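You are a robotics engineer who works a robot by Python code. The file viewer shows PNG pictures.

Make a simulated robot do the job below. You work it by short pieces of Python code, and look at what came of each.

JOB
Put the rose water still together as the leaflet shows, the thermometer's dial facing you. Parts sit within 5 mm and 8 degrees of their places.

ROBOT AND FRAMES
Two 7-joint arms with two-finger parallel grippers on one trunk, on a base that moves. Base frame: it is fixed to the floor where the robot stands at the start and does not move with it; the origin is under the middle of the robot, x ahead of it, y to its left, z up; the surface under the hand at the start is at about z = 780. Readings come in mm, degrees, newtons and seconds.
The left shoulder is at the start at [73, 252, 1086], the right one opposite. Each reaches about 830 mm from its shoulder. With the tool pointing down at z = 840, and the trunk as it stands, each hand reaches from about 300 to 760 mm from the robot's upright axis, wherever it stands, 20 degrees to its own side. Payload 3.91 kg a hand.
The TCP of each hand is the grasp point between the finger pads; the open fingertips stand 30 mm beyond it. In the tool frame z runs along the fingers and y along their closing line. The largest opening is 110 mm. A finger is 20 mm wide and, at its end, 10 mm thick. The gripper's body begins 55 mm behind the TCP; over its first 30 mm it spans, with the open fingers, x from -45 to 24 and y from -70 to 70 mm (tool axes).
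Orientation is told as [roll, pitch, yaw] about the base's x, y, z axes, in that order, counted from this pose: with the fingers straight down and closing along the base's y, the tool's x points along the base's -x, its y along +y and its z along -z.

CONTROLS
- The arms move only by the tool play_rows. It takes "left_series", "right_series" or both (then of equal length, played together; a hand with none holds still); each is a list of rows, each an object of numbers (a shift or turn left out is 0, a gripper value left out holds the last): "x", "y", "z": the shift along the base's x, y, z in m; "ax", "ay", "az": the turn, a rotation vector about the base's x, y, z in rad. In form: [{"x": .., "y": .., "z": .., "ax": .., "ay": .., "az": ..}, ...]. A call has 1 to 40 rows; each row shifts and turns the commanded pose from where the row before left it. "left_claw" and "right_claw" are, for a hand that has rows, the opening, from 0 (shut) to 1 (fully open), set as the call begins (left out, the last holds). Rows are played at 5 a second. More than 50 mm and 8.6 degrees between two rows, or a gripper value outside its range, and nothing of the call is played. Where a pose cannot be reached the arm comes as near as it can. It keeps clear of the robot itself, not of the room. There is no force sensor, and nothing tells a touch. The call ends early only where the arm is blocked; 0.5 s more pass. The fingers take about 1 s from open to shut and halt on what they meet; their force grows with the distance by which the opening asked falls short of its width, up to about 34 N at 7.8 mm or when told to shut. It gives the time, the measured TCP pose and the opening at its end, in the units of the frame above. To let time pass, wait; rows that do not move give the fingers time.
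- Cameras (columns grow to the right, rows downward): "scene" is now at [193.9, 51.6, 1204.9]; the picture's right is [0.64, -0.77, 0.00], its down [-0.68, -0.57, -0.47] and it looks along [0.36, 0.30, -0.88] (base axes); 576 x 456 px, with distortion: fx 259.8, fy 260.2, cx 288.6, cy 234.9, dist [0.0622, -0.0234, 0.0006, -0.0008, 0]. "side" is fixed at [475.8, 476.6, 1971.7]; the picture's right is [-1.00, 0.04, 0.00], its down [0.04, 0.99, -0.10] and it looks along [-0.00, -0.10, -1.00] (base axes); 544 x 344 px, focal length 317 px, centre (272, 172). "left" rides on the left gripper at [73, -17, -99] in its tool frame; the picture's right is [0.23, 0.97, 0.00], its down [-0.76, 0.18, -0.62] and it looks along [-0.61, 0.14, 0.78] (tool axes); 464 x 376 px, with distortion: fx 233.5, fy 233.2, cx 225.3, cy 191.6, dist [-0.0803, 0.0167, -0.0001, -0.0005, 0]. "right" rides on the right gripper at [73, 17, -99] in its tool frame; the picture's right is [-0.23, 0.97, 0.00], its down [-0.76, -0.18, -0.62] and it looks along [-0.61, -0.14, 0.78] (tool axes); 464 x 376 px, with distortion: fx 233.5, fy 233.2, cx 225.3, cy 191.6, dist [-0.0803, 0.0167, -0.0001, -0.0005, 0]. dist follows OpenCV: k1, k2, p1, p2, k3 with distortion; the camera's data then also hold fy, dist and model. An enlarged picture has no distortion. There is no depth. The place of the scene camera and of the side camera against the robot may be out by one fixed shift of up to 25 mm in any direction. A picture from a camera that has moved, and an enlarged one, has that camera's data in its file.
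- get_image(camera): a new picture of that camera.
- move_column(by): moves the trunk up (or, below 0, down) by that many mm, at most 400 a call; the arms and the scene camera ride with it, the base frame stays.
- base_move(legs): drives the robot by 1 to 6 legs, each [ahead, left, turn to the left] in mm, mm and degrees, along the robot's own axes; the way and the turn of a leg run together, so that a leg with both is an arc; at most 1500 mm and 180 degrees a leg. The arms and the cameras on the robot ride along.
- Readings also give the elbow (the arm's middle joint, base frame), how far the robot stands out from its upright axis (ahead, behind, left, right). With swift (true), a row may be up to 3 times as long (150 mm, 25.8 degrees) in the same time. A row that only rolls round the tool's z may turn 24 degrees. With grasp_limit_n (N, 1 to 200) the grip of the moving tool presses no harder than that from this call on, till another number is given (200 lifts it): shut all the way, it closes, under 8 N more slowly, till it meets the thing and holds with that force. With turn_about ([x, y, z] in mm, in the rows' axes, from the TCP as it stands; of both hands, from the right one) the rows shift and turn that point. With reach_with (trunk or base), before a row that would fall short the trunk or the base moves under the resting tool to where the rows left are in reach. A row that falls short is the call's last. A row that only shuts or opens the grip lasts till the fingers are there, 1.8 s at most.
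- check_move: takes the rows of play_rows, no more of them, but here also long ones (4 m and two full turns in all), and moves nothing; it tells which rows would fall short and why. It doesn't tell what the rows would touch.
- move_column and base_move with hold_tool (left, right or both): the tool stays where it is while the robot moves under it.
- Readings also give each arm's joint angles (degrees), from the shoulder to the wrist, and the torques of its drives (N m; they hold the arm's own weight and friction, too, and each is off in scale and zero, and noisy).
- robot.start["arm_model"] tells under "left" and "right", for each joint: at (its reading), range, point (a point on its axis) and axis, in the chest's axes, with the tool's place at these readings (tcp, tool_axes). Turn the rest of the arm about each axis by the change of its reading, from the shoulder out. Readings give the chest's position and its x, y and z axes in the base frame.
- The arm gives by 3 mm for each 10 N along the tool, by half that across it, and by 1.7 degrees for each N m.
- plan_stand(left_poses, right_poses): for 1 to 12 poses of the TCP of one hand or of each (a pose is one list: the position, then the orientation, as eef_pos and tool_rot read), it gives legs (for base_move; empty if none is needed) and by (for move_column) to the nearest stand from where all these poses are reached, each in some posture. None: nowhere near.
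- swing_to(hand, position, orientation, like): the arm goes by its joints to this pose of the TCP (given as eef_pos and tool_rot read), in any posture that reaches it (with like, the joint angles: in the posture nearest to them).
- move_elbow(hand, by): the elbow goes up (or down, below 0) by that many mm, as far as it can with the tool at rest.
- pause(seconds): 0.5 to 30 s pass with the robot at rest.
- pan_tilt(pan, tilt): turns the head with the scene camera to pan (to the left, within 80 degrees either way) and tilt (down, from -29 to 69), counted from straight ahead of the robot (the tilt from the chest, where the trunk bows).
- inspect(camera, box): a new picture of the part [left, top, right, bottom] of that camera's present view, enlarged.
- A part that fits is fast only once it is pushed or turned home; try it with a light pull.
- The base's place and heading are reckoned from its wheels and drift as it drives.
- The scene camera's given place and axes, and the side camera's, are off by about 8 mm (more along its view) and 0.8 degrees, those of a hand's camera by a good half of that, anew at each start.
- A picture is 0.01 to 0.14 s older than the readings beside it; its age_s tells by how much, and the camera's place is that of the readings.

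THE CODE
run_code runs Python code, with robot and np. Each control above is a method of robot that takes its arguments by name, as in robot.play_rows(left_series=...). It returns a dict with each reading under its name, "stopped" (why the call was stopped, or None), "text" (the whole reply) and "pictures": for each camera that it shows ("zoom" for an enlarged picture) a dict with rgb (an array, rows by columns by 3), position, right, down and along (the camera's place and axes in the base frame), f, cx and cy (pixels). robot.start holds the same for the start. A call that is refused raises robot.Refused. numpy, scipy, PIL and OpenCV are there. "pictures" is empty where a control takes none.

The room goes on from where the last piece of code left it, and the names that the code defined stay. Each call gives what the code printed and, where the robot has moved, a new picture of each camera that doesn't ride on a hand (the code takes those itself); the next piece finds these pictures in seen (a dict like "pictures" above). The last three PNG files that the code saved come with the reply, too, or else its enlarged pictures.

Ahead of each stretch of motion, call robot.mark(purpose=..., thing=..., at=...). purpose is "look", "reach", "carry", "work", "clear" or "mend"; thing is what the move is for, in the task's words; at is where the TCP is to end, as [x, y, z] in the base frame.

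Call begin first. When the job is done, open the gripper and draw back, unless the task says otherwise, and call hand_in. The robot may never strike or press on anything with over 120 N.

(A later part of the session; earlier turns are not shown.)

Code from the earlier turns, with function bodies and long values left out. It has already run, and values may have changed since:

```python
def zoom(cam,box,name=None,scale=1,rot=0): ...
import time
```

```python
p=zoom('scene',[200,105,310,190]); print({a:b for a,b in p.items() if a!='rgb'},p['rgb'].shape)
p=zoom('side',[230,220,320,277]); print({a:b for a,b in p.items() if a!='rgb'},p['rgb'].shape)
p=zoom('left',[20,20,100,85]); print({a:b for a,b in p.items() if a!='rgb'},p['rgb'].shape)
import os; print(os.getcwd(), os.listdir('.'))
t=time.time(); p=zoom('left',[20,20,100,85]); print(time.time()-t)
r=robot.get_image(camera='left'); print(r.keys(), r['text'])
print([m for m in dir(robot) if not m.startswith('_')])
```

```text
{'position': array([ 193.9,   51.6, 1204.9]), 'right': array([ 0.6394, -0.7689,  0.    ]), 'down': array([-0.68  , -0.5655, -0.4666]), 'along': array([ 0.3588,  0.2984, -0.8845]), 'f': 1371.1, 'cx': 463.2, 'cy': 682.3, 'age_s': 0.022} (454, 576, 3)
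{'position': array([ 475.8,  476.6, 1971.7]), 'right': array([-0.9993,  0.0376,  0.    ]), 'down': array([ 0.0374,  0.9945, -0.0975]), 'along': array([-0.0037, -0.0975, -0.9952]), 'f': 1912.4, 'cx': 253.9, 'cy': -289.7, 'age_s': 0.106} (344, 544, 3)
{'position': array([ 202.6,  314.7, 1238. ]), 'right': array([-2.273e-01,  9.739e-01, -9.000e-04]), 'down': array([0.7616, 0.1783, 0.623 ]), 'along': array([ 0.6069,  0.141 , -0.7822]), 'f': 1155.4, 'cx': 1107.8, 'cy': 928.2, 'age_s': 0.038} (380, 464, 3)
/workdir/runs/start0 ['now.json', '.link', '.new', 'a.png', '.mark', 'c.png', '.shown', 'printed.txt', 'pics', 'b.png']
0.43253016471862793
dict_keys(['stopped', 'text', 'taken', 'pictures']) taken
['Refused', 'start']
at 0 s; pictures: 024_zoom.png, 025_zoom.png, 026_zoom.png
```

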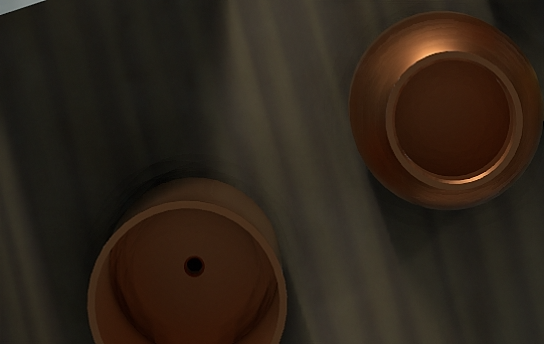

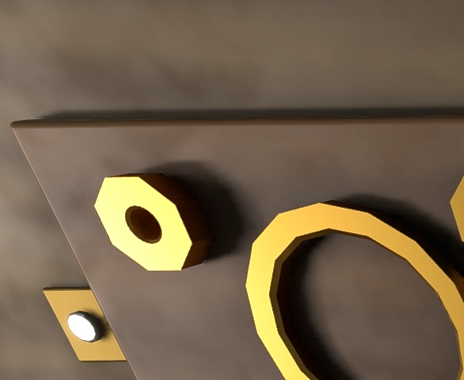

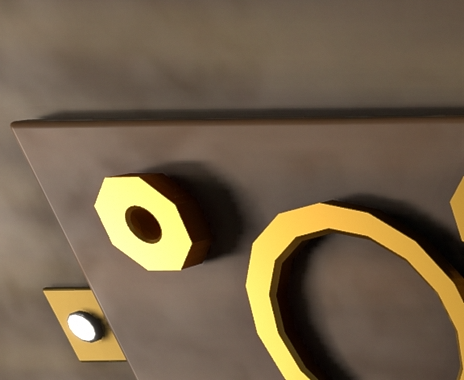

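```python
lib = r'''
import numpy as np, cv2, time, pickle
from PIL import Image, ImageDraw
from scipy.spatial.transform import Rotation as Rot
from scipy.optimize import least_squares
from scipy.ndimage import map_coordinates, gaussian_filter
np.set_printoptions(precision=2,suppress=True,linewidth=160)
SIZE={'scene':(576,456),'side':(544,344),'left':(464,376),'right':(464,376)}
R0=np.diag([-1.,1,-1])
def rpy2R(rpy): return Rot.from_euler('xyz',rpy,degrees=True).as_matrix()@R0
def R2rpy(R): return Rot.from_matrix(R@R0.T).as_euler('xyz',degrees=True)
def ortho(M):
    u,s,vt=np.linalg.svd(M); return u@vt
def camR(p): return ortho(np.array([p['right'],p['down'],p['along']],float).T)
class Shot:
    """undistorted sharp mosaic of one camera, filled on demand while the robot stands"""
    def __init__(s,cam,state,S=6):
        s.cam=cam; s.state={k:v for k,v in state.items() if k not in('pictures','arm_model')}
        p=robot.get_image(camera=cam)['pictures'][cam]
        s.raw=p['rgb']; s.p={k:v for k,v in p.items() if k!='rgb'}
        s.C0=np.array(p['position'],float); s.R0=camR(p)
        s.S=S; s.f=p['f']*S; W,H=SIZE[cam]; m=45 if cam in('left','right') else 0
        s.cx=(p['cx']+m)*S; s.cy=(p['cy']+m)*S; s.W=int((W+2*m)*S); s.H=int((H+2*m)*S)
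        s.dist=np.array(p.get('dist',np.zeros(5)),float)
        s.K0=np.array([[p['f'],0,p['cx']],[0,p.get('fy',p['f']),p['cy']],[0,0,1]])
        K=np.array([[s.f,0,s.cx],[0,s.f,s.cy],[0,0,1]])
        mx,my=cv2.initUndistortRectifyMap(s.K0,s.dist,None,K,(s.W,s.H),cv2.CV_32FC1)
        s.img=cv2.remap(s.raw,mx,my,cv2.INTER_CUBIC); s.done=set(); s.d=np.zeros(6); s.live=True
    def pose(s,d=None):
        if d is None: d=CAL.get(s.cam,np.zeros(6))
        R=s.R0@Rot.from_rotvec(np.radians(d[3:])).as_matrix(); C=s.C0+s.R0@d[:3]
        Rw=Rot.from_rotvec(np.radians(s.d[3:])).as_matrix()
        return C+s.d[:3],Rw@R
    def proj(s,P,pose=None):
        C,R=pose or s.pose(); q=(np.asarray(P,float)-C)@R
        return np.stack([s.f*q[...,0]/q[...,2]+s.cx,s.f*q[...,1]/q[...,2]+s.cy],-1)
    def ray(s,uv):
        C,R=s.pose(); uv=np.asarray(uv,float)
        d=np.stack([(uv[...,0]-s.cx)/s.f,(uv[...,1]-s.cy)/s.f,np.ones(uv.shape[:-1])],-1)@R.T
        return C,d/np.linalg.norm(d,axis=-1,keepdims=True)
    def atz(s,uv,z):
        C,d=s.ray(uv); return C+d*((z-C[2])/d[...,2])[...,None]
    def toraw(s,uv):
        uv=np.asarray(uv,float).reshape(-1,2)
        q=np.c_[(uv[:,0]-s.cx)/s.f,(uv[:,1]-s.cy)/s.f,np.ones(len(uv))]
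        return cv2.projectPoints(q,np.zeros(3),np.zeros(3),s.K0,s.dist)[0].reshape(-1,2)
    def fill(s,box=None):
        if not s.live: return s
        W,H=SIZE[s.cam]; tw,th=W/s.S,H/s.S; sx,sy=tw*0.86,th*0.86
        if box is None: x0,y0,x1,y1=0,0,W,H
        else:
            g=np.array([[x,y] for x in np.linspace(max(box[0],0),min(box[2],s.W),5) for y in np.linspace(max(box[1],0),min(box[3],s.H),5)])
            g=s.toraw(g); x0,y0=np.clip(g.min(0),0,[W,H]); x1,y1=np.clip(g.max(0),0,[W,H])
        for i in range(int(x0//sx),int(min(x1,W-1)//sx)+1):
            for j in range(int(y0//sy),int(min(y1,H-1)//sy)+1):
                if (i,j) in s.done: continue
                s.done.add((i,j))
                l=min(max(i*sx-tw*.07,0),W-tw); t=min(max(j*sy-th*.07,0),H-th)
                z=robot.inspect(camera=s.cam,box=[int(round(l)),int(round(t)),min(W,int(round(l+tw))),min(H,int(round(t+th)))])['pictures']['zoom']
                if np.abs(np.array(z['position'])-s.C0).max()>0.5: print('camera moved',s.cam,z['position'],s.C0); s.live=False; return s
                k=s.f/z['f']; h,w=z['rgb'].shape[:2]
                u0=int(np.ceil((1-z['cx'])*k+s.cx)); v0=int(np.ceil((1-z['cy'])*k+s.cy)); u1=int((w-2-z['cx'])*k+s.cx); v1=int((h-2-z['cy'])*k+s.cy)
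                u0=max(u0,0);v0=max(v0,0);u1=min(u1,s.W);v1=min(v1,s.H)
                if u1<=u0 or v1<=v0: continue
                M=np.array([[1/k,0,(u0-s.cx)/k+z['cx']],[0,1/k,(v0-s.cy)/k+z['cy']]])
                s.img[v0:v1,u0:u1]=cv2.warpAffine(z['rgb'],M,(u1-u0,v1-v0),flags=cv2.INTER_CUBIC|cv2.WARP_INVERSE_MAP,borderMode=cv2.BORDER_REPLICATE)
        return s
    def crop(s,uv,w,h=None,out=None,curves=(),pts=(),gain=1.0,grid=True,label=None):
        h=h or w; k=(out or w)/w
        x0,y0=uv[0]-w/2,uv[1]-h/2
        s.fill([x0,y0,x0+w,y0+h])
        src=s.img
        if k<0.8: src=cv2.GaussianBlur(src,(0,0),0.4/k)
        im=cv2.warpAffine(src,np.array([[1/k,0,x0],[0,1/k,y0]]),(int(w*k),int(h*k)),flags=cv2.INTER_CUBIC|cv2.WARP_INVERSE_MAP)
        if gain!=1: im=(255*(im/255.)**(1/gain)).astype(np.uint8)
        im=np.ascontiguousarray(im)
        if grid:
            st=[g for g in (10,20,50,100,200,500) if g*k>=55][0]
            for x in range(int(np.ceil(x0/st))*st,int(x0+w),st):
                X=int(round((x-x0)*k)); cv2.line(im,(X,0),(X,7),(255,255,0),1); cv2.putText(im,str(x),(X-15,18),0,0.36,(255,255,0),1,cv2.LINE_AA)
                for y in range(int(np.ceil(y0/st))*st,int(y0+h),st): cv2.circle(im,(X,int(round((y-y0)*k))),1,(255,255,0),-1)
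            for y in range(int(np.ceil(y0/st))*st,int(y0+h),st):
                Y=int(round((y-y0)*k)); cv2.line(im,(0,Y),(7,Y),(255,255,0),1); cv2.putText(im,str(y),(8,Y+4),0,0.36,(255,255,0),1,cv2.LINE_AA)
        cols=[(0,255,0),(0,255,255),(255,0,255),(255,60,60),(255,255,255)]
        for i,c in enumerate(curves):
            c=np.asarray(c,float); q=s.proj(c) if c.shape[-1]==3 else c
            q=(q-[x0,y0])*k
            if np.abs(q).max()<1e5: cv2.polylines(im,[np.round(q*16).astype(np.int32)],False,cols[i%3],1,cv2.LINE_AA,4)
        for c in pts:
            c=np.asarray(c,float); q=s.proj(c) if c.shape[-1]==3 else c
            for a in ((q-[x0,y0])*k).reshape(-1,2):
                if np.abs(a).max()<1e5: cv2.circle(im,tuple(np.round(a*16).astype(int)),24,(255,40,40),-1,cv2.LINE_AA,4)
        if label: cv2.putText(im,label,(40,im.shape[0]-8),0,0.5,(255,255,255),1,cv2.LINE_AA)
        return im
    def look(s,P,mm,out=400,asp=1.0,**kw):
        C,R=s.pose(); w=mm*s.f/((np.asarray(P,float)-C)@R)[2]
        return s.crop(s.proj(P),w,w*asp,out=out,**kw)
def save(name,ims,cols=None):
    if isinstance(ims,np.ndarray): ims=[ims]
    cols=cols or len(ims); h=max(i.shape[0] for i in ims); w=max(i.shape[1] for i in ims); rows=-(-len(ims)//cols)
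    o=np.zeros((rows*(h+2),cols*(w+2),3),np.uint8)
    for n,i in enumerate(ims): o[n//cols*(h+2):n//cols*(h+2)+i.shape[0],n%cols*(w+2):n%cols*(w+2)+i.shape[1]]=i
    Image.fromarray(o).save(name)
def circ(c,r,n=60,R=None,a0=0,a1=360):
    t=np.radians(np.linspace(a0,a1,n)); q=np.c_[r*np.cos(t),r*np.sin(t),0*t]
    return np.asarray(c,float)+(q if R is None else q@R.T)
def tri(obs):
    A=np.zeros((3,3)); b=np.zeros(3); rs=[]
    for s,uv in obs:
        C,d=s.ray(uv); M=np.eye(3)-np.outer(d,d); A+=M; b+=M@C; rs.append((M,C))
    P=np.linalg.solve(A,b); return P,np.array([np.linalg.norm(M@(P-C)) for M,C in rs])
'''
open('lib.py','w').write(lib); exec(lib)
CAL={}
ST=robot.start
t=time.time()
side0=Shot('side',ST); side0.fill([150*6,0,400*6,344*6])
scene0=Shot('scene',ST); scene0.fill([60*6,0,576*6,420*6])
left0=Shot('left',ST); left0.fill([0,0,3400,1800])
right0=Shot('right',ST); right0.fill([400,0,3400,1800])
print(time.time()-t)
save('a.png',side0.crop((1650,1032),1500,2064,out=1000,gain=1.5))
save('b.png',left0.crop((1660,1000),3200,1700,out=1500,gain=1.1))
save('c.png',right0.crop((1900,1000),2900,1700,out=1400,gain=1.1))
```

```text
166.83766198158264
at 0 s; pictures: a.png, b.png, c.png
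```

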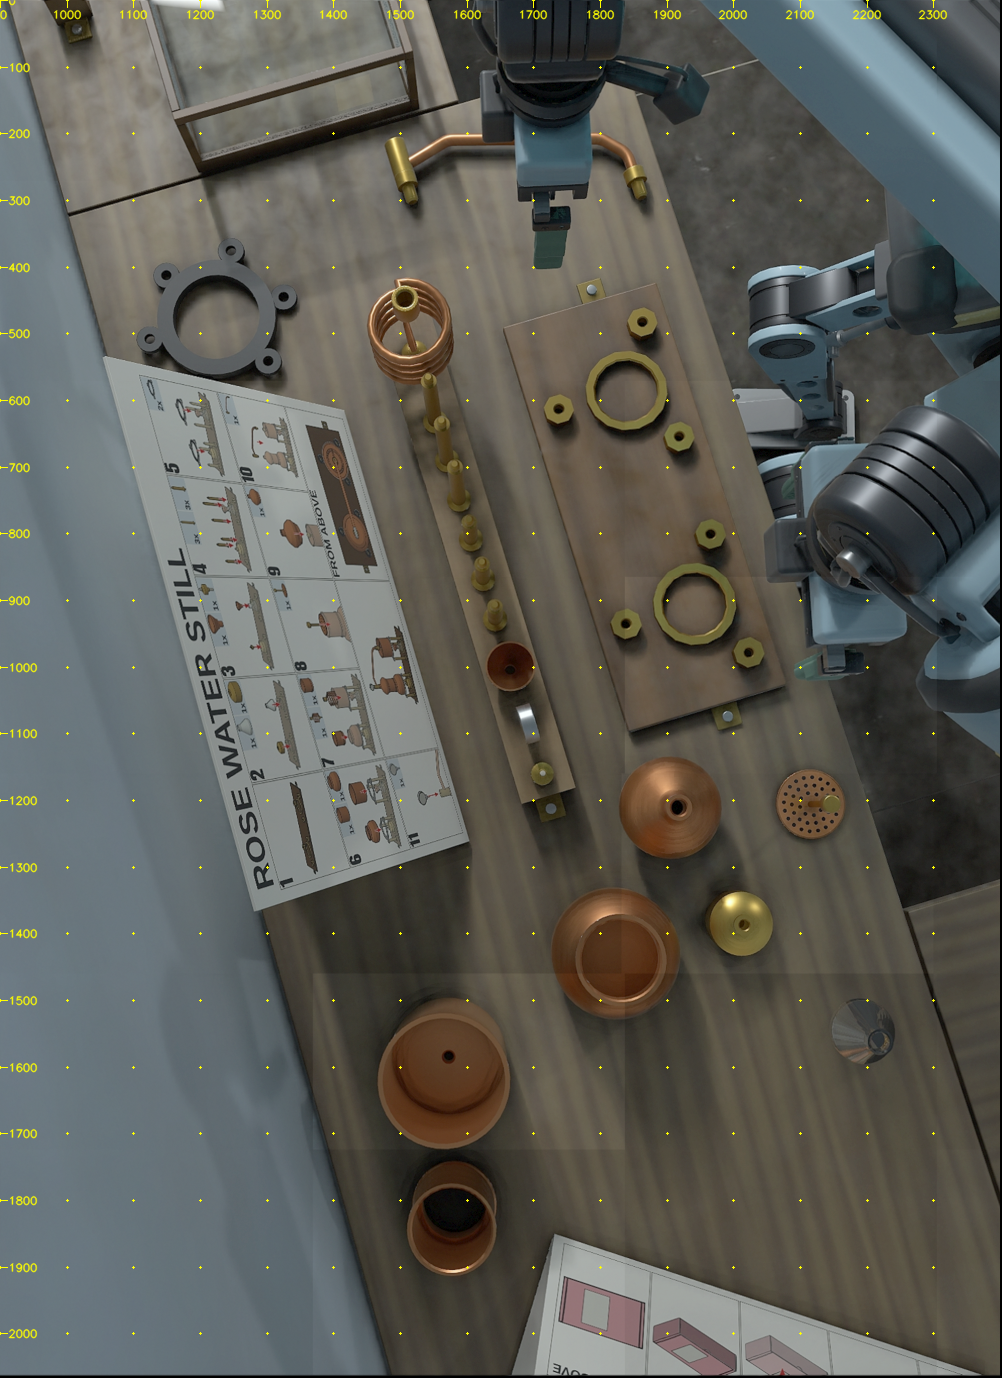

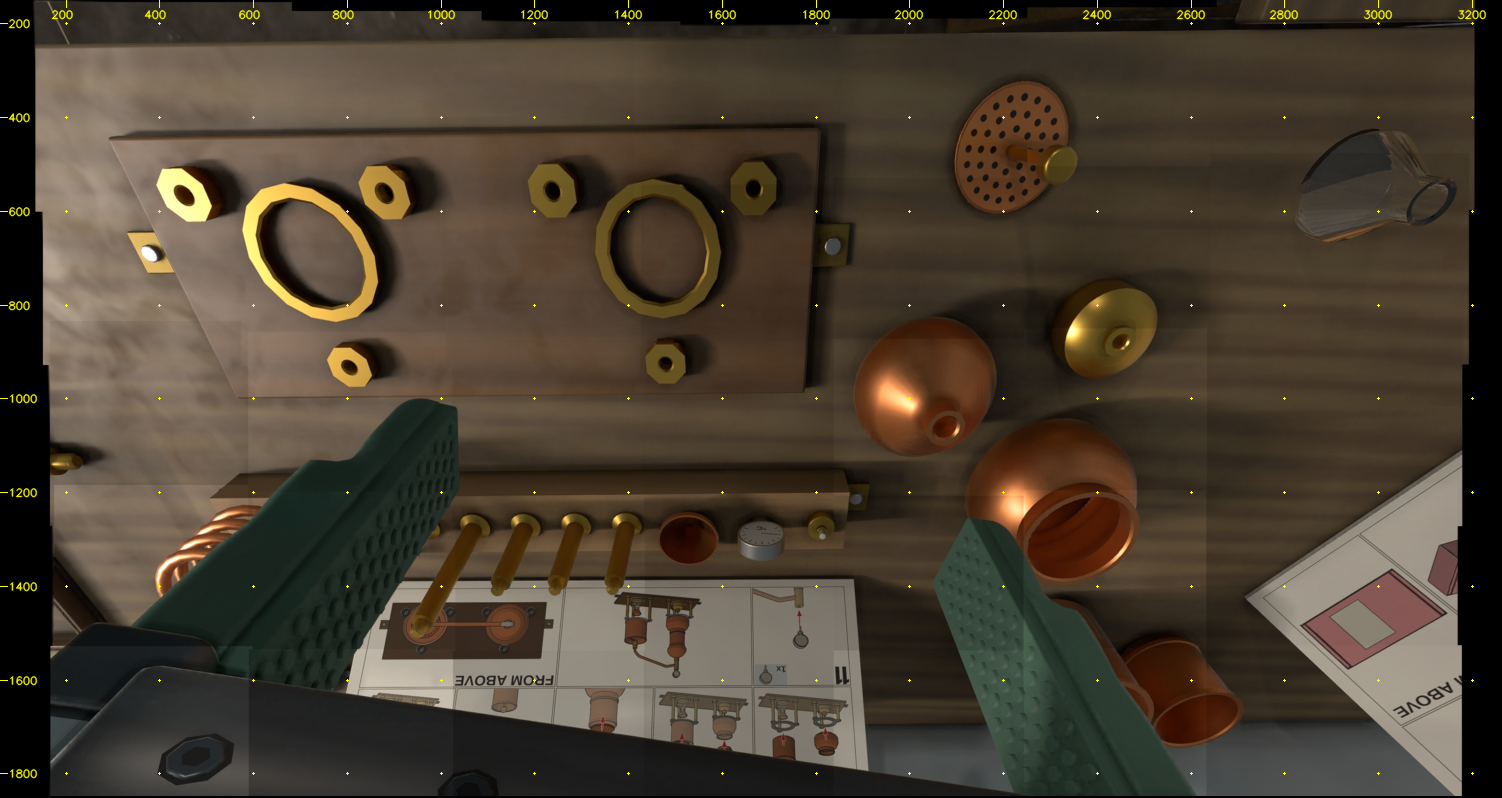

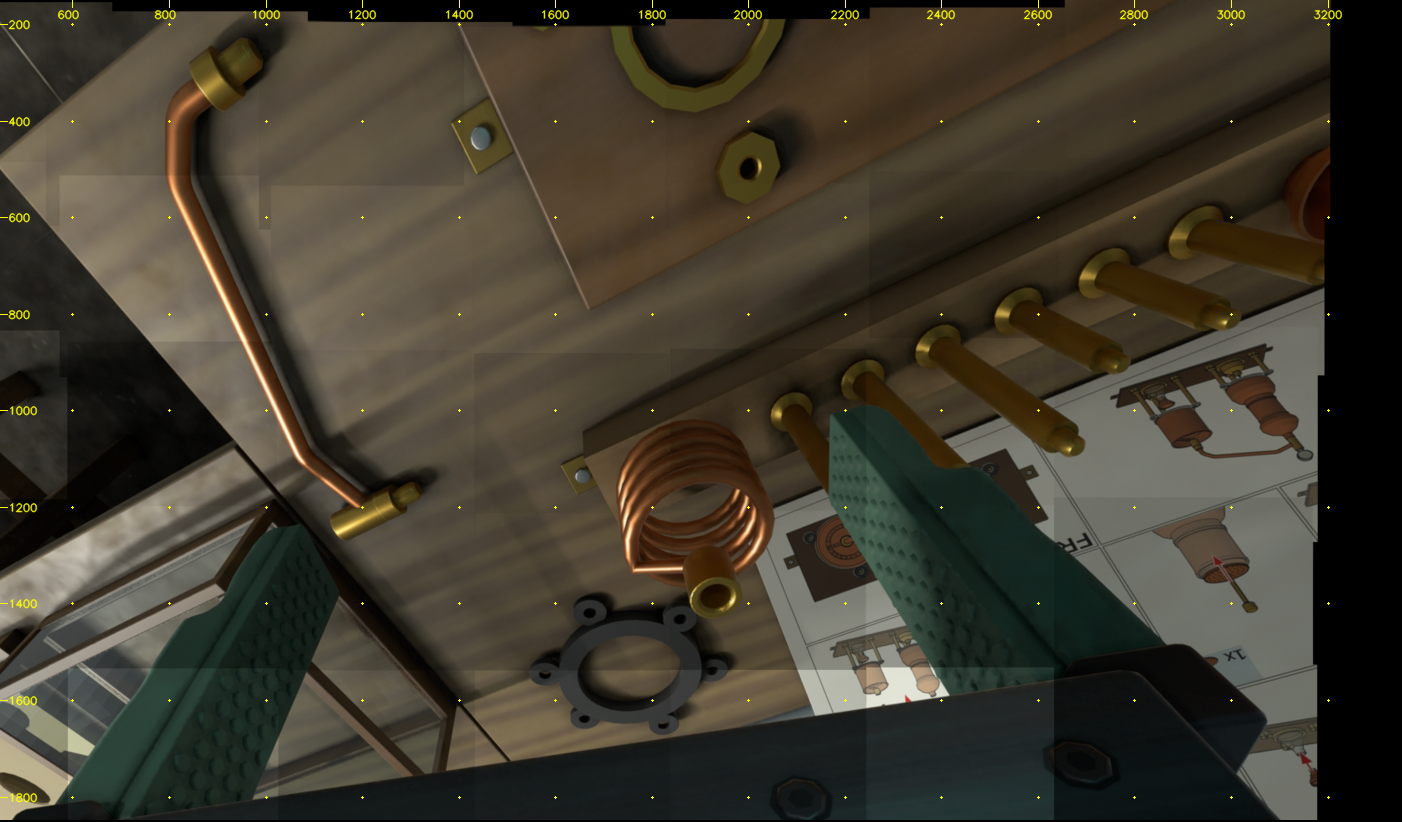

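```python
lib2=r'''
def edgepts(s,pts3,search=8,pol=0,sig=1.0,minq=0.0):
    """search edges along image normals of a projected 3D polyline"""
    q=s.proj(pts3); t=np.gradient(q,axis=0); t/=np.linalg.norm(t,axis=1,keepdims=True)+1e-9; n=np.c_[t[:,1],-t[:,0]]
    if np.mean(np.sum((q-q.mean(0))*n,1))<0: n=-n
    x0,y0=np.maximum((q.min(0)-search-12).astype(int),0); x1,y1=(q.max(0)+search+12).astype(int)
    s.fill([x0,y0,x1,y1])
    sub=np.sqrt(s.img[y0:y1,x0:x1].astype(np.float32)+4)*16; sub=cv2.GaussianBlur(sub,(0,0),sig)
    o=np.arange(-search-1,search+1.01,0.25); pr=0
    for a in (-1.5,0,1.5):
        X=q[:,None,:]+n[:,None,:]*o[None,:,None]+a*t[:,None,:]
        pr=pr+np.stack([map_coordinates(sub[...,c],[X[...,1]-y0,X[...,0]-x0],order=1,mode='nearest') for c in range(3)],-1)/3
    g=(pr[:,8:]-pr[:,:-8])/2; oo=o[4:-4]
    m=np.linalg.norm(g,axis=-1)
    if pol: m=m*(np.sign(g.sum(-1))==pol)
    k=(m*(1-0.3*(oo/search)**2)).argmax(1); val=m[np.arange(len(k)),k]
    return q+n*oo[k][:,None],n,val
def fitcirc(s,c,r,search=8,pol=0,a0=0,a1=360,freer=True,n=72,R=None,iters=(1,.6,.35),ret=False):
    c=np.array(c,float); B=np.eye(3) if R is None else R
    for f in iters:
        e,nn,val=edgepts(s,circ(c,r,n,R,a0,a1),max(search*f,2),pol)
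        w=np.minimum(val/(np.percentile(val,60)+1e-6),1)
        def res(x):
            q=s.proj(circ(c+B@[x[0],x[1],0],r+(x[2] if freer else 0),n,R,a0,a1)); return np.r_[w*np.sum((q-e)*nn,1),x[2]*1e-3]
        o=least_squares(res,[0,0,0],loss='cauchy',f_scale=max(0.6,search*f/5)); c=c+B@[o.x[0],o.x[1],0]; r=r+(o.x[2] if freer else 0)
    q=np.median(np.abs(o.fun))
    return (c,r,q,e,w) if ret else (c,r,q)
'''
open('lib2.py','w').write(lib2); exec(lib2)
rough={'B2':[(side0,(1863,482)),(left0,(452,565))],'B1':[(side0,(1918,654)),(left0,(879,560))],'B3':[(side0,(1737,613)),(left0,(805,933)),(right0,(2002,496))],
'A2':[(side0,(1965,800)),(left0,(1238,554))],'A1':[(side0,(2023,978)),(left0,(1668,550))],'A3':[(side0,(1838,935)),(left0,(1480,926))],
'SR':[(side0,(1787,434)),(left0,(379,690)),(right0,(1445,435))],'SL':[(side0,(1991,1073)),(left0,(1836,674))],'RL':[(side0,(1725,1212)),(left0,(1886,1214))]}
for k,o in rough.items(): print(k,*tri(o))
print(tri([(left0,(805,933)),(right0,(2002,496))]),tri([(left0,(379,690)),(right0,(1445,435))]))
save('a.png',scene0.crop((1950,1300),2900,2400,out=1450,gain=1.5))
```

```text
B2 [318.11  31.12 825.51] [6.08 6.08]
B1 [290.26 145.49 841.89] [4.09 4.09]
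B3 [402.37 105.64 818.46] [6.19 3.29 5.82]
A2 [267.77 236.5  855.43] [0.81 0.81]
A1 [241.69 339.51 855.43] [4.98 4.98]
A3 [346.11 309.07 838.3 ] [2.62 2.62]
SR [365.03 -11.34 803.5 ] [7.99 4.47 6.03]
SL [260.13 392.06 827.89] [6.79 6.79]
RL [422.68 468.65 805.67] [7.29 7.29]
(array([407.97, 105.22, 809.26]), array([1.42, 1.42])) (array([369.89, -12.83, 792.84]), array([1.71, 1.71]))
at 0 s; pictures: a.png
```

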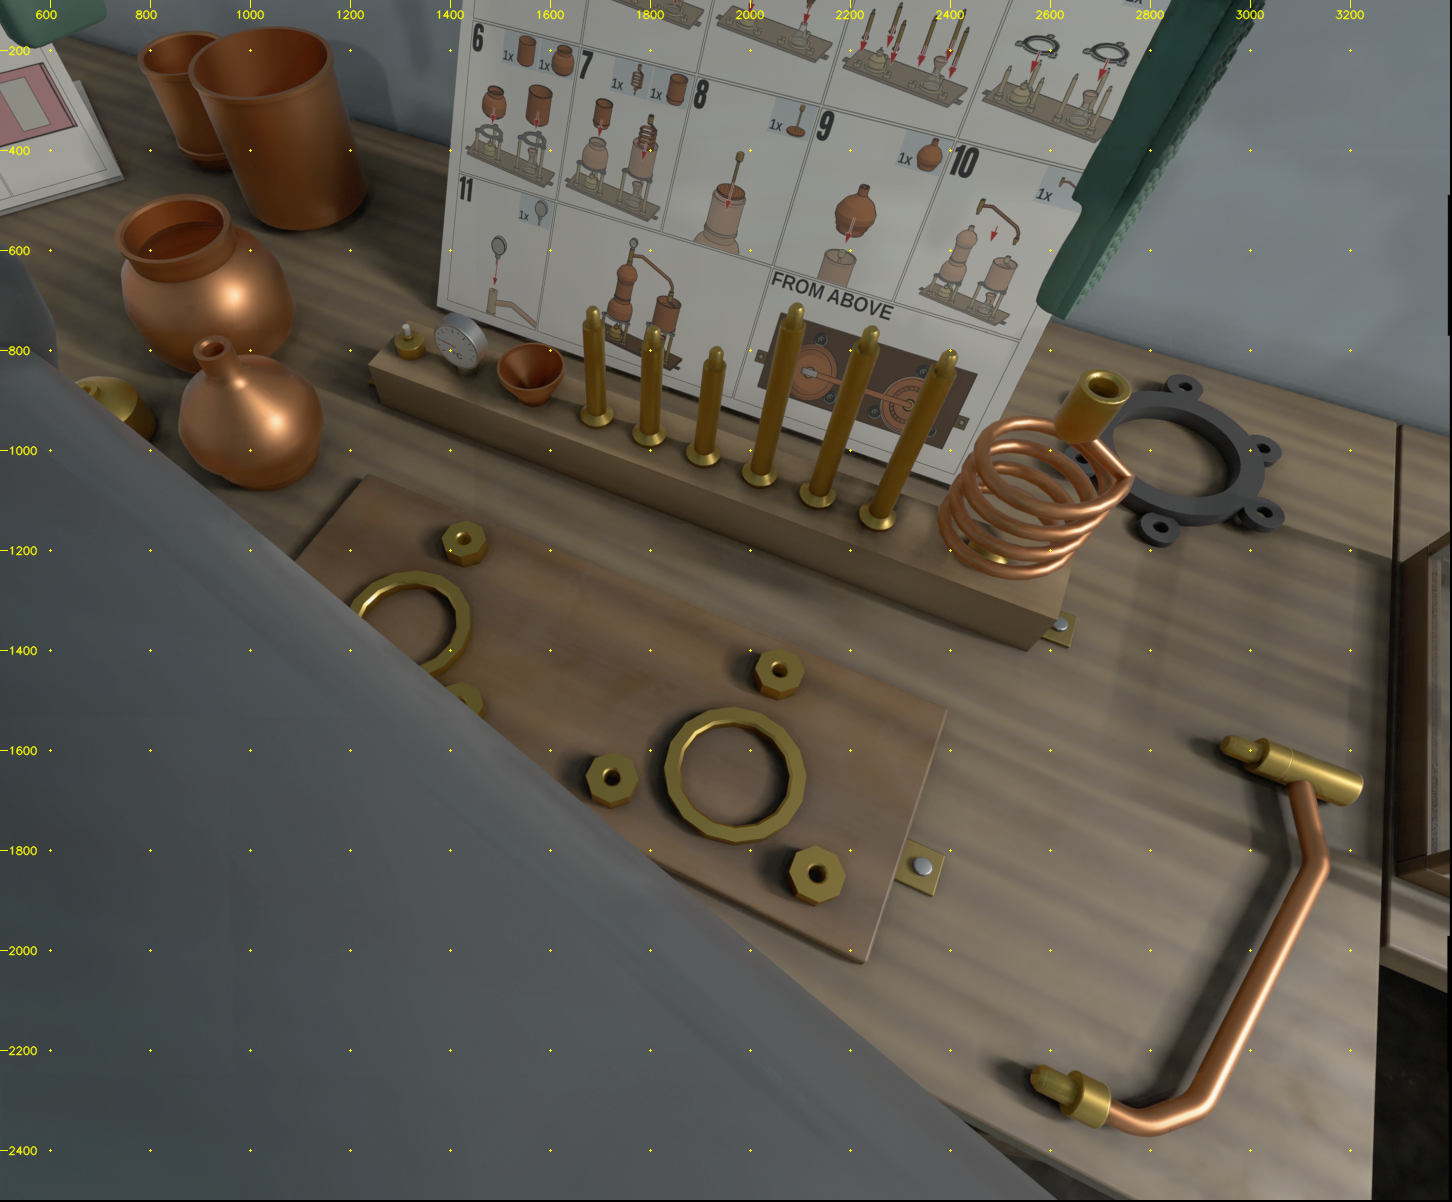

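```python
lib3=r'''
def bundle(OBS,groups=(),zprior={},free_shot={},verbose=True,camsig=None,extra=None):
    """OBS: name -> list of (shot,uv,sigma_px). groups: names of equal height. free_shot: shot->(mm,deg) sigma"""
    names=list(OBS); cams=sorted({o[0].cam for v in OBS.values() for o in v}); shots=[s for s in free_shot if any(o[0] is s for v in OBS.values() for o in v)]
    cs={'left':(4,.45),'right':(4,.45),'scene':(14,.8),'side':(14,.8)}; cs.update(camsig or {})
    x0=[]
    for n in names:
        o=OBS[n]
        x0+=list(LM[n] if n in LM else (tri([(a[0],a[1]) for a in o])[0] if len(o)>1 else o[0][0].atz(o[0][1],810)))
    N=len(x0)
    for c in cams: x0+=list(CAL.get(c,np.zeros(6)))
    for s in shots: x0+=list(s.d)
    per={}
    for i,n in enumerate(names):
        for o in OBS[n]: per.setdefault(id(o[0]),[o[0],[],[],[]]); e=per[id(o[0])]; e[1].append(i); e[2].append(o[1]); e[3].append(o[2])
    def unpack(x):
        for i,c in enumerate(cams): CAL[c]=x[N+6*i:N+6*i+6].copy()
        for i,s in enumerate(shots): s.d=x[N+6*len(cams)+6*i:][:6].copy()
        return x[:N].reshape(-1,3)
    def res(x):
        P=unpack(x); r=[]
        for s,ii,uv,sg in per.values():
            e=((s.proj(P[ii])-np.array(uv))/np.array(sg)[:,None]).ravel(); r.append(np.sign(e)*np.sqrt(2*4*(np.sqrt(1+e*e/4)-1)))
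        for c in cams: r.append(CAL[c]/np.repeat(cs[c],3))
        for s in shots: r.append(s.d/np.repeat(free_shot[s],3))
        D=dict(zip(names,P))
        for g in groups:
            z=np.array([D[n][2] for n in g if n in D])
            if len(z)>1: r.append((z-z.mean())/0.05)
        for n,(z,sg) in zprior.items():
            if n in D: r.append([(D[n][2]-z)/sg])
        if extra: r.append(extra(D))
        return np.concatenate(r)
    o=least_squares(res,x0,method='lm' if len(res(np.array(x0)))>len(x0) else 'trf'); P=unpack(o.x)
    cov=np.linalg.pinv(o.jac.T@o.jac); sd=np.sqrt(np.diag(cov))
    for i,n in enumerate(names):
        LM[n]=P[i].copy()
        if verbose>1 or (verbose and max(np.abs(a[0].proj(P[i])-a[1]).max()/a[2] for a in OBS[n])>3): print(n,P[i],sd[3*i:3*i+3],[(a[0].cam,*np.round(a[0].proj(P[i])-a[1],1).tolist()) for a in OBS[n]][-5:])
    if verbose:
        for i,c in enumerate(cams): print(c,CAL[c],'+-',sd[N+6*i:N+6*i+6])
        print('cost',2*o.cost,'n',len(o.fun),'params',len(x0))
    return o
'''
open('lib3.py','w').write(lib3); exec(lib3)
LM={}
R_={'B2':[(side0,(1863,482)),(left0,(452,565)),(scene0,(2134,1847))],
'B1':[(side0,(1918,654)),(left0,(879,560)),(scene0,(1723,1654))],
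'B3':[(side0,(1737,613)),(left0,(805,933)),(right0,(2002,496)),(scene0,(2059,1439))],
'A2':[(side0,(1965,800)),(left0,(1238,554))],'A1':[(side0,(2023,978)),(left0,(1668,550))],
'A3':[(side0,(1838,935)),(left0,(1480,926)),(scene0,(1427,1177))],
'SR':[(side0,(1787,434)),(left0,(379,690)),(right0,(1445,435)),(scene0,(2345,1830))],
'SL':[(side0,(1991,1073)),(left0,(1836,674))],'RL':[(side0,(1725,1212)),(left0,(1886,1214))],
'RR':[(right0,(1656,1136)),(scene0,(2622,1346))],
'onion':[(side0,(1915,1209)),(left0,(2077,1060)),(scene0,(926,794))],
'pot':[(side0,(1830,1437)),(left0,(2362,1284)),(scene0,(848,560))],
'coil':[(side0,(1507,446)),(right0,(1928,1386)),(scene0,(2709,876))],
'funnel':[(side0,(1666,999)),(left0,(1530,1296)),(scene0,(1562,832))],
'bucket':[(side0,(1565,1620)),(scene0,(1022,226))],
'sieve':[(side0,(2147,1205)),(left0,(2325,498))],
'burner':[(side0,(2015,1386)),(left0,(2452,879))],
'flask':[(side0,(2220,1561)),(left0,(3113,578))],
'wick':[(side0,(1713,1158)),(left0,(1815,1291)),(scene0,(1311,752))],
'bdBR':[(side0,(1654,492)),(right0,(1669,788)),(scene0,(2393,1519)),(left0,(568,997))],
'bdFR':[(side0,(1885,425)),(scene0,(2229,2022)),(left0,(293,443))],
'bdBL':[(side0,(1847,1096)),(scene0,(1235,1047)),(left0,(1775,985))],
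'bdFL':[(side0,(2077,1028)),(left0,(1809,424))],
}
OBS={k:[(s,np.array(u,float),2.0) for s,u in v] for k,v in R_.items()}
GR=[['A1','A2','A3','B1','B2','B3'],['SR','SL','RL','RR'],['bdBR','bdFR','bdBL','bdFL']]
o=bundle(OBS,GR,verbose=2)
```

```text
B2 [328.12  23.41 799.04] [3.43 3.8  6.22] [('side', 0.3, 0.2), ('left', 0.3, -0.1), ('scene', 0.3, 0.1)]
B1 [300.39 135.8  799.04] [3.3  3.17 6.22] [('side', 0.6, -0.2), ('left', 0.8, -0.8), ('scene', 1.2, -0.5)]
B3 [411.58 103.74 799.04] [3.74 3.35 6.22] [('side', 0.8, -0.1), ('left', 0.5, -0.5), ('right', 0.1, 0.2), ('scene', 0.5, -0.1)]
A2 [277.19 229.77 799.04] [3.29 3.14 6.22] [('side', 0.7, -0.2), ('left', -0.0, 0.3)]
A1 [249.71 342.45 799.04] [3.39 3.66 6.22] [('side', -0.4, 0.1), ('left', 0.0, -0.1)]
A3 [360.75 309.99 799.04] [3.51 3.48 6.22] [('side', 0.5, -0.3), ('left', 0.0, -1.8), ('scene', 0.8, -2.3)]
SR [372.72 -17.3  782.81] [3.66 4.17 6.53] [('side', 0.0, 0.2), ('left', -0.5, 1.5), ('right', -0.5, -0.3), ('scene', -0.8, 0.3)]
SL [270.36 399.08 782.82] [3.48 4.13 6.53] [('side', -0.5, 0.8), ('left', -0.3, -0.3)]
RL [439.   475.97 782.82] [4.21 4.94 6.53] [('side', -0.3, -0.2), ('left', 0.2, -0.1)]
RR [557.89  -7.9  782.82] [5.33 4.29 6.53] [('right', -0.5, 0.2), ('scene', -0.5, -0.2)]
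onion [334.06 480.21 871.15] [3.55 4.82 5.57] [('side', 0.5, 0.6), ('left', -0.1, -0.7), ('scene', 0.6, -0.8)]
pot [388.58 606.06 863.54] [4.05 6.23 5.85] [('side', 1.4, 0.4), ('left', -0.9, 4.5), ('scene', -1.5, 2.9)]
coil [542.95  50.73 946.15] [4.74 3.57 4.82] [('side', -0.2, 0.9), ('right', 0.3, -0.6), ('scene', 0.8, -0.1)]
funnel [469.38 348.63 838.13] [4.12 3.79 5.92] [('side', -0.4, -0.6), ('left', -0.2, 1.9), ('scene', -1.3, 1.4)]
bucket [542.89 695.53 883.7 ] [5.24 7.3  6.01] [('side', -0.4, -0.2), ('scene', -0.3, 0.1)]
sieve [198.99 484.04 856.11] [3.65 4.95 6.24] [('side', -0.1, -0.1), ('left', 0.0, -0.0)]
burner [275.03 586.48 820.12] [3.81 6.04 6.42] [('side', 0.1, 0.1), ('left', -0.0, 0.0)]
flask [169.32 688.39 842.52] [4.3  7.2  6.12] [('side', -0.4, -0.1), ('left', 0.1, -0.1)]
wick [446.3  444.31 834.58] [4.08 4.56 6.02] [('side', -0.2, 0.2), ('left', 0.0, -0.9), ('scene', 0.4, -0.7)]
bdBR [458.86  17.4  785.73] [4.19 3.94 6.48] [('side', 1.4, -0.4), ('right', 0.5, 0.7), ('scene', -0.6, 0.3), ('left', -0.8, 0.5)]
bdFR [311.24 -18.83 785.74] [3.47 4.2  6.48] [('side', -1.6, 0.1), ('scene', -0.7, 1.0), ('left', -0.0, 0.5)]
bdBL [362.12 408.59 785.74] [3.65 4.27 6.48] [('side', -3.4, 0.1), ('scene', 0.5, -1.3), ('left', 0.3, -3.1)]
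bdFL [215.04 372.68 785.73] [3.55 3.91 6.48] [('side', 0.9, -1.5), ('left', 0.5, 0.5)]
left [ 1.81  1.09 -2.19 -0.11  0.3   0.12] +- [3.35 3.09 2.95 0.27 0.24 0.24]
right [-1.16 -0.36  0.78 -0.26 -0.29 -0.24] +- [3.32 3.07 3.2  0.37 0.33 0.28]
scene [ 8.83  4.48  3.72  0.09 -0.51 -0.22] +- [3.46 4.08 3.07 0.36 0.28 0.26]
side [-7.92  4.08 13.27  0.06 -0.54  0.68] +- [8.05 6.57 9.92 0.29 0.38 0.29]
cost 29.6292165088848 n 162 params 93
at 0 s; pictures: none, as the robot has not moved
```

```python
ims=[]
for n in ['B2','B3','A1','SR']:
    for s,uv,_ in OBS[n]:
        ims.append(s.look(LM[n],40,out=260,gain=1.5,grid=False,curves=[circ(LM[n],4.7),circ(LM[n],14)],label=n+s.cam))
save('a.png',ims,5)
```

```text
at 0 s; pictures: a.png
```

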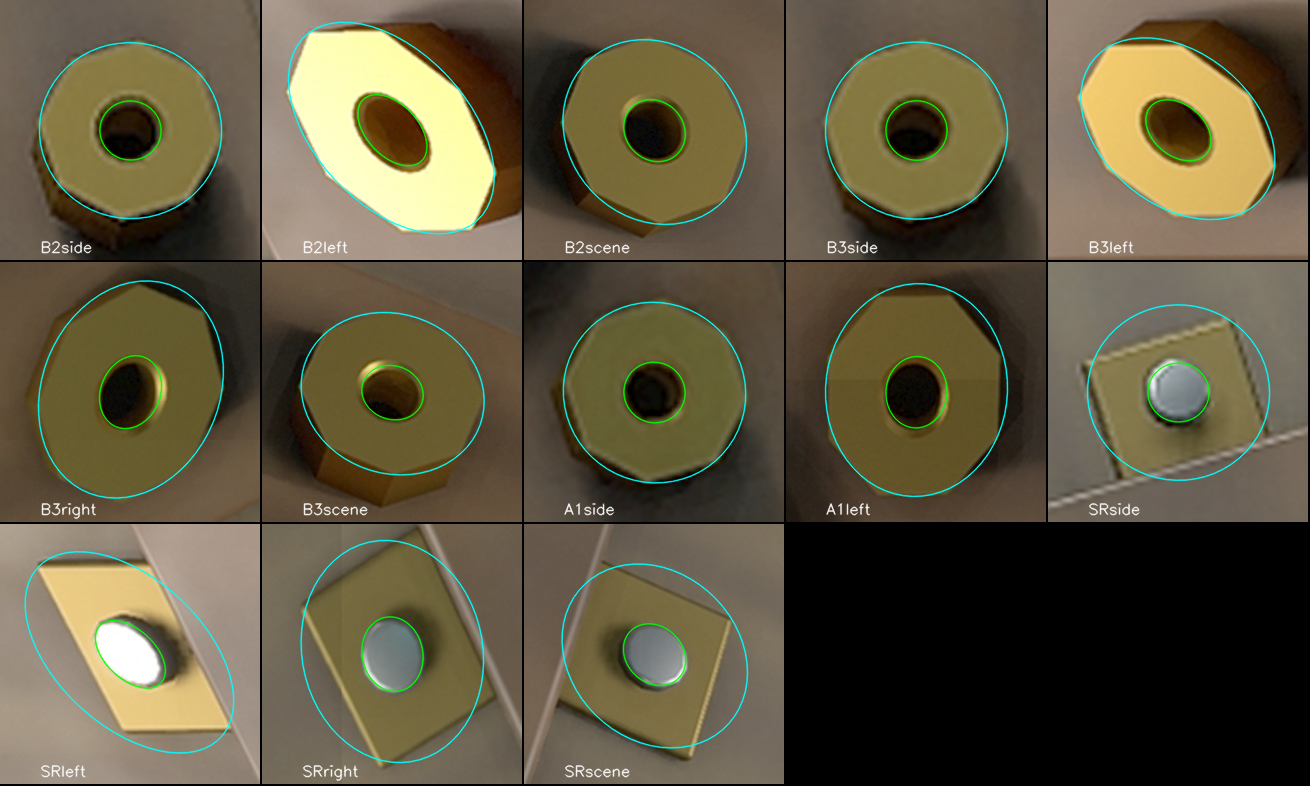

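```python
lib4=r'''
def fitshape(s,c,shape,search=8,iters=(1,.6,.35),pol=0):
    """shape: list of polylines (offsets from c); fits an xy shift"""
    c=np.array(c,float)
    for f in iters:
        E=[edgepts(s,c+p,max(search*f,2),pol) for p in shape]
        e=np.vstack([a[0] for a in E]); nn=np.vstack([a[1] for a in E]); val=np.concatenate([a[2] for a in E]); P=np.vstack(shape)
        w=np.minimum(val/(np.percentile(val,50)+1e-6),1)
        o=least_squares(lambda x:w*np.sum((s.proj(c+P+[x[0],x[1],0])-e)*nn,1),[0,0],loss='cauchy',f_scale=max(.6,search*f/5)); c=c+[o.x[0],o.x[1],0]
    return c,np.median(np.abs(o.fun))
def nutshape(ang):
    V=circ([0,0,0],14,9,a0=ang,a1=ang+360)
    return [V[i]+(V[i+1]-V[i])*np.linspace(.15,.85,8)[:,None] for i in range(8)]+[circ([0,0,0],5.3,40)]
def inview(s,P,m=60):
    C,R=s.pose()
    if ((P-C)@R)[2]<30: return False
    uv=s.proj(P)
    if not(0<uv[0]<s.W and 0<uv[1]<s.H): return False
    u=s.toraw(uv)[0]; W,H=SIZE[s.cam]; return m/6<u[0]<W-m/6 and m/6<u[1]<H-m/6
'''
open('lib4.py','w').write(lib4); exec(lib4)
for a in (13.8,13.8+22.5): print(a,fitshape(scene0,LM['B2'],nutshape(a)),fitshape(side0,LM['A1'],nutshape(a)))
ims=[]
for n,r in [('onion',11),('pot',39),('coil',11),('funnel',21.5),('bucket',56),('sieve',7.5),('burner',7),('flask',11)]:
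    for s,uv,_ in OBS[n]:
        c,rr,q=fitcirc(s,LM[n],r,search=7)
        print(n,s.cam,c,round(rr,2),round(q,2))
        ims.append(s.look(LM[n],r*3,out=230,gain=1.5,grid=False,curves=[circ(c,rr)],label=n+s.cam))
save('a.png',ims,6)
```

```text
13.8 (array([328.38,  23.4 , 799.04]), np.float64(1.0666520023842876)) (array([249.48, 342.3 , 799.04]), np.float64(0.7665917342646072))
36.3 (array([328.2 ,  23.62, 799.04]), np.float64(0.5732228669655015)) (array([249.58, 342.4 , 799.04]), np.float64(0.3170926842969536))
onion side [332.86 480.72 871.15] 6.51 0.1
onion left [335.09 480.74 871.15] 11.17 0.06
onion scene [332.9  480.49 871.15] 11.09 0.08
pot side [389.04 607.03 863.54] 38.55 0.09
pot left [388.34 606.97 863.54] 37.81 0.37
pot scene [387.79 604.74 863.54] 36.75 0.39
coil side [543.42  48.79 946.15] 9.21 0.46
coil right [543.88  51.38 946.15] 11.11 0.23
coil scene [544.2   51.51 946.15] 11.0 0.21
funnel side [469.56 349.59 838.13] 21.24 0.41
funnel left [471.69 348.11 838.13] 20.63 0.09
funnel scene [470.16 350.29 838.13] 21.46 0.35
bucket side [542.63 695.82 883.7 ] 54.75 0.06
bucket scene [544.45 698.26 883.7 ] 54.53 0.28
sieve side [197.5  486.13 856.11] 8.82 0.53
sieve left [200.02 484.04 856.11] 7.7 0.23
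burner side [274.84 586.63 820.12] 4.48 0.1
burner left [275.09 586.09 820.12] 5.22 0.23
flask side [170.77 690.03 842.52] 9.58 0.4
flask left [169.93 688.82 842.52] 11.0 0.15
at 0 s; pictures: a.png
```

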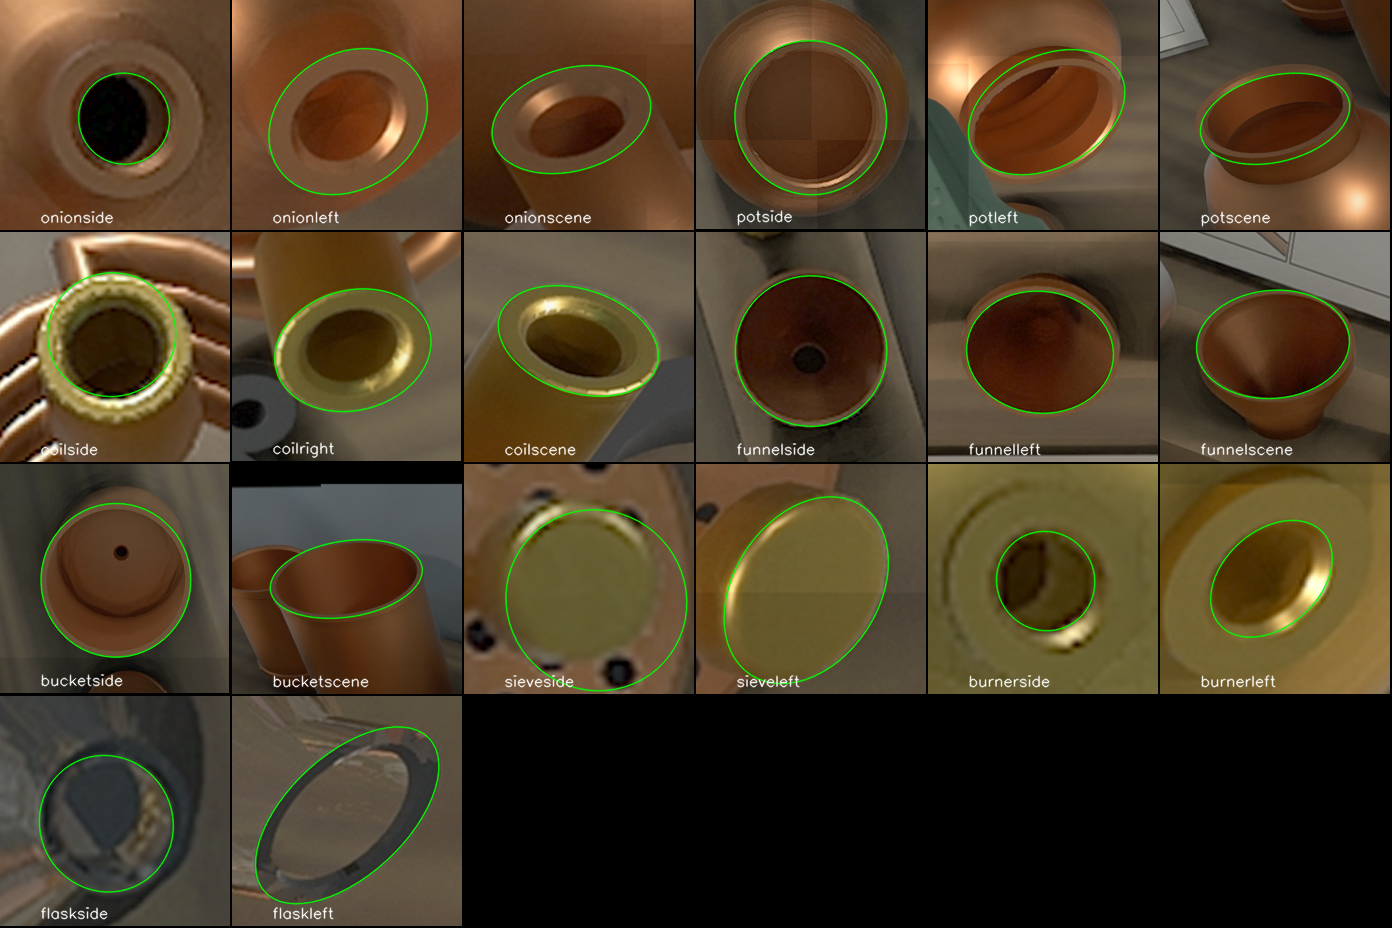

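```python
def tcp(state,h): return np.array(state[h+'_eef_pos'],float), rpy2R(state[h+'_tool_rot'])
for s in (left0,right0):
    P,R=tcp(s.state,s.cam); print(s.cam,(s.C0-P)@R, '\n',R.T@s.R0)
def fingers(P,R,w):
    out=[]
    for sg in (-1,1):
        y=sg*w/2
        out.append(P+np.array([[-10,y,-30],[-10,y,30],[10,y,30],[10,y,-30],[10,y,0],[-10,y,0],[-10,y,30],[-10,y+sg*10,30],[10,y+sg*10,30],[10,y,30]])@R.T)
    return out
ims=[]
for s in (left0,right0):
    P,R=tcp(s.state,s.cam)
    for sg in (-1,1):
        ims.append(s.look(P+R@[0,sg*57,12],70,out=620,gain=1.8,curves=fingers(P,R,110)))
save('a.png',ims,2)
ims=[]
for s in (side0,scene0):
  for h in ('left','right'):
    P,R=tcp(s.state,h)
    ims.append(s.look(P+R@[0,0,-30],260,out=620,gain=1.8,curves=fingers(P,R,110)))
save('b.png',[ims[0],ims[1],ims[3]],3)
```

```text
left [ 73.5 -16.7 -97.7] 
 [[ 0.23 -0.76 -0.61]
 [ 0.97  0.18  0.14]
 [ 0.   -0.62  0.78]]
right [ 73.2   17.93 -98.93] 
 [[-0.23 -0.76 -0.61]
 [ 0.97 -0.18 -0.14]
 [-0.   -0.62  0.78]]
at 0 s; pictures: a.png, b.png
```

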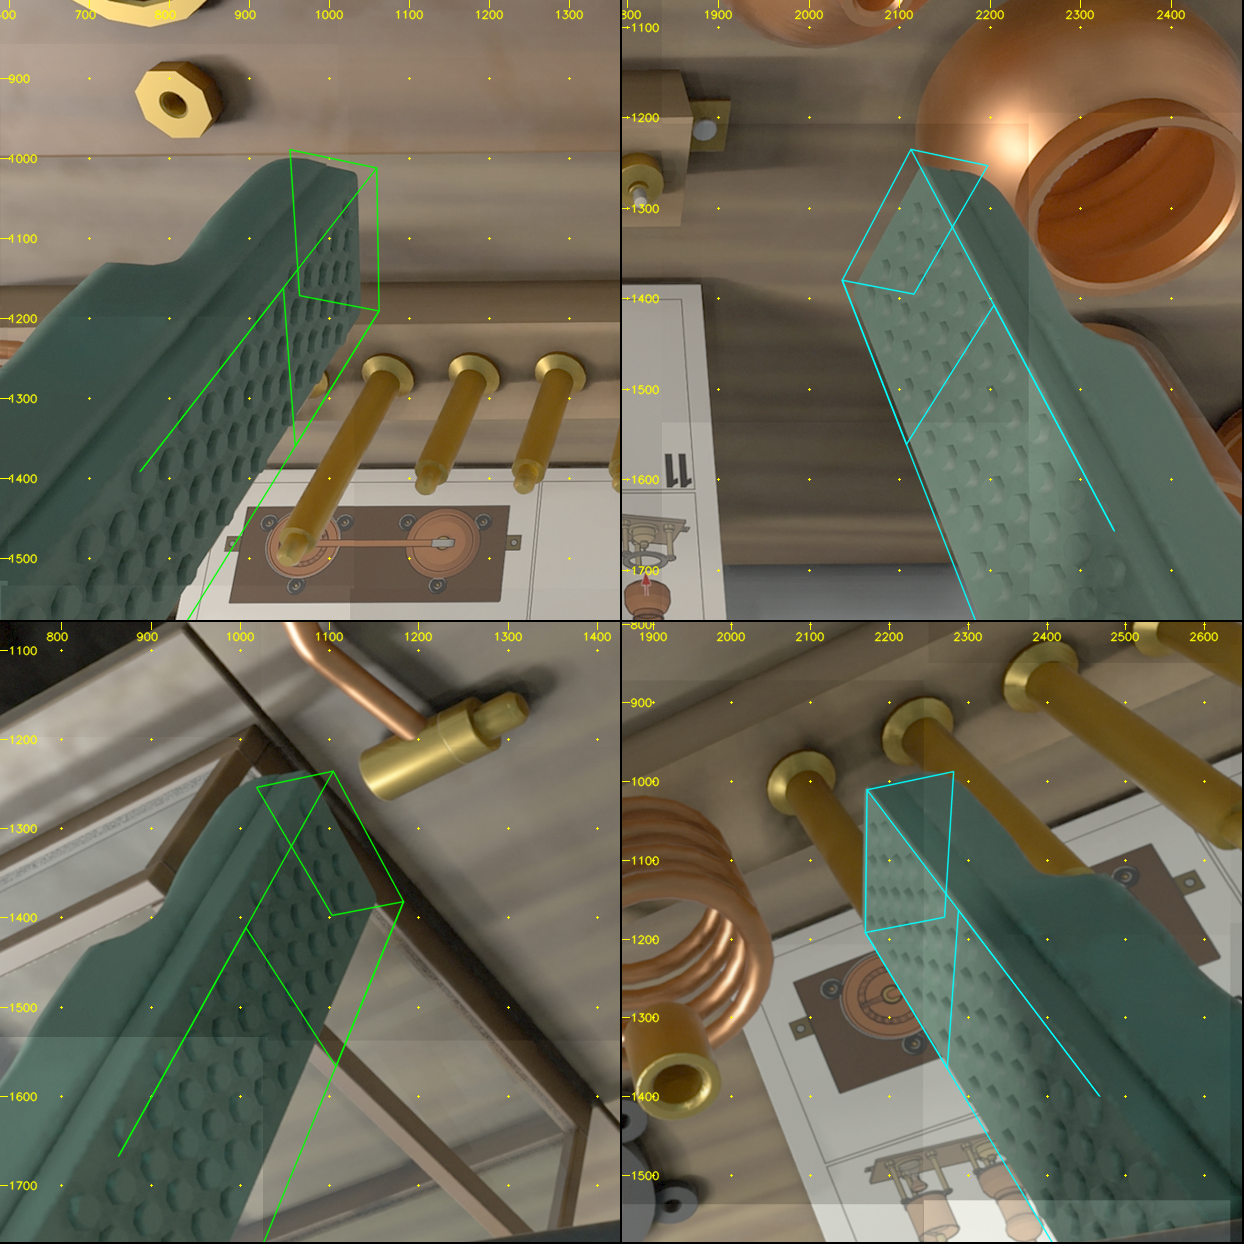

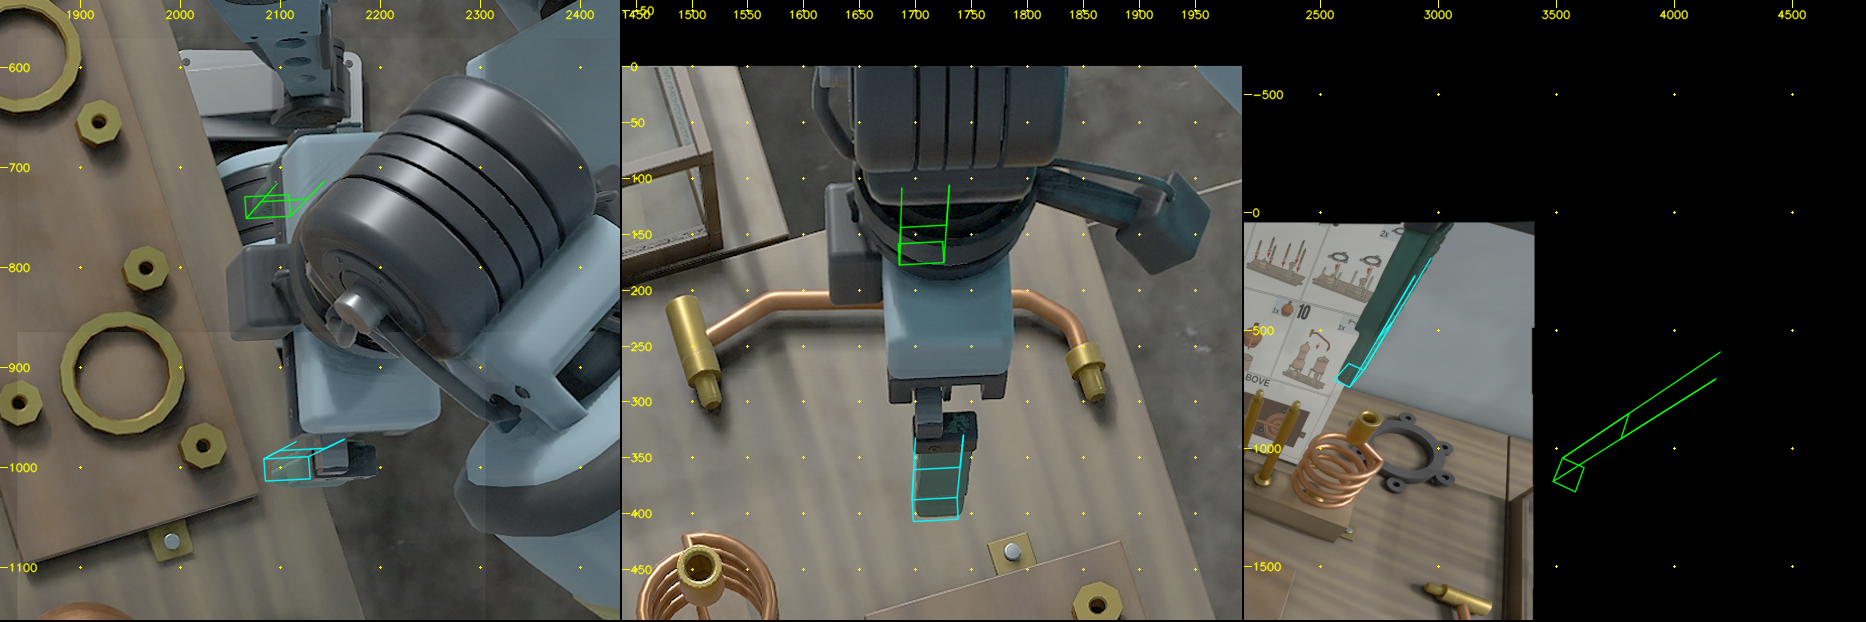

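```python
ims=[left0.crop((1010,1100),260,out=520,gain=2.2),left0.crop((2130,1330),260,out=520,gain=1.6),
right0.crop((1090,1320),260,out=520,gain=2.2),right0.crop((2200,1100),260,out=520,gain=2.0),scene0.crop((2640,670),200,out=520,gain=2.2),side0.crop((1725,370),100,out=520,gain=2)]
save('a.png',ims,3)
save('b.png',[left0.crop((1660,1900),3200,1300,out=1000,gain=2.2),right0.crop((1660,1900),3200,1300,out=1000,gain=2.2)],1)
```

```text
at 0 s; pictures: a.png, b.png
```

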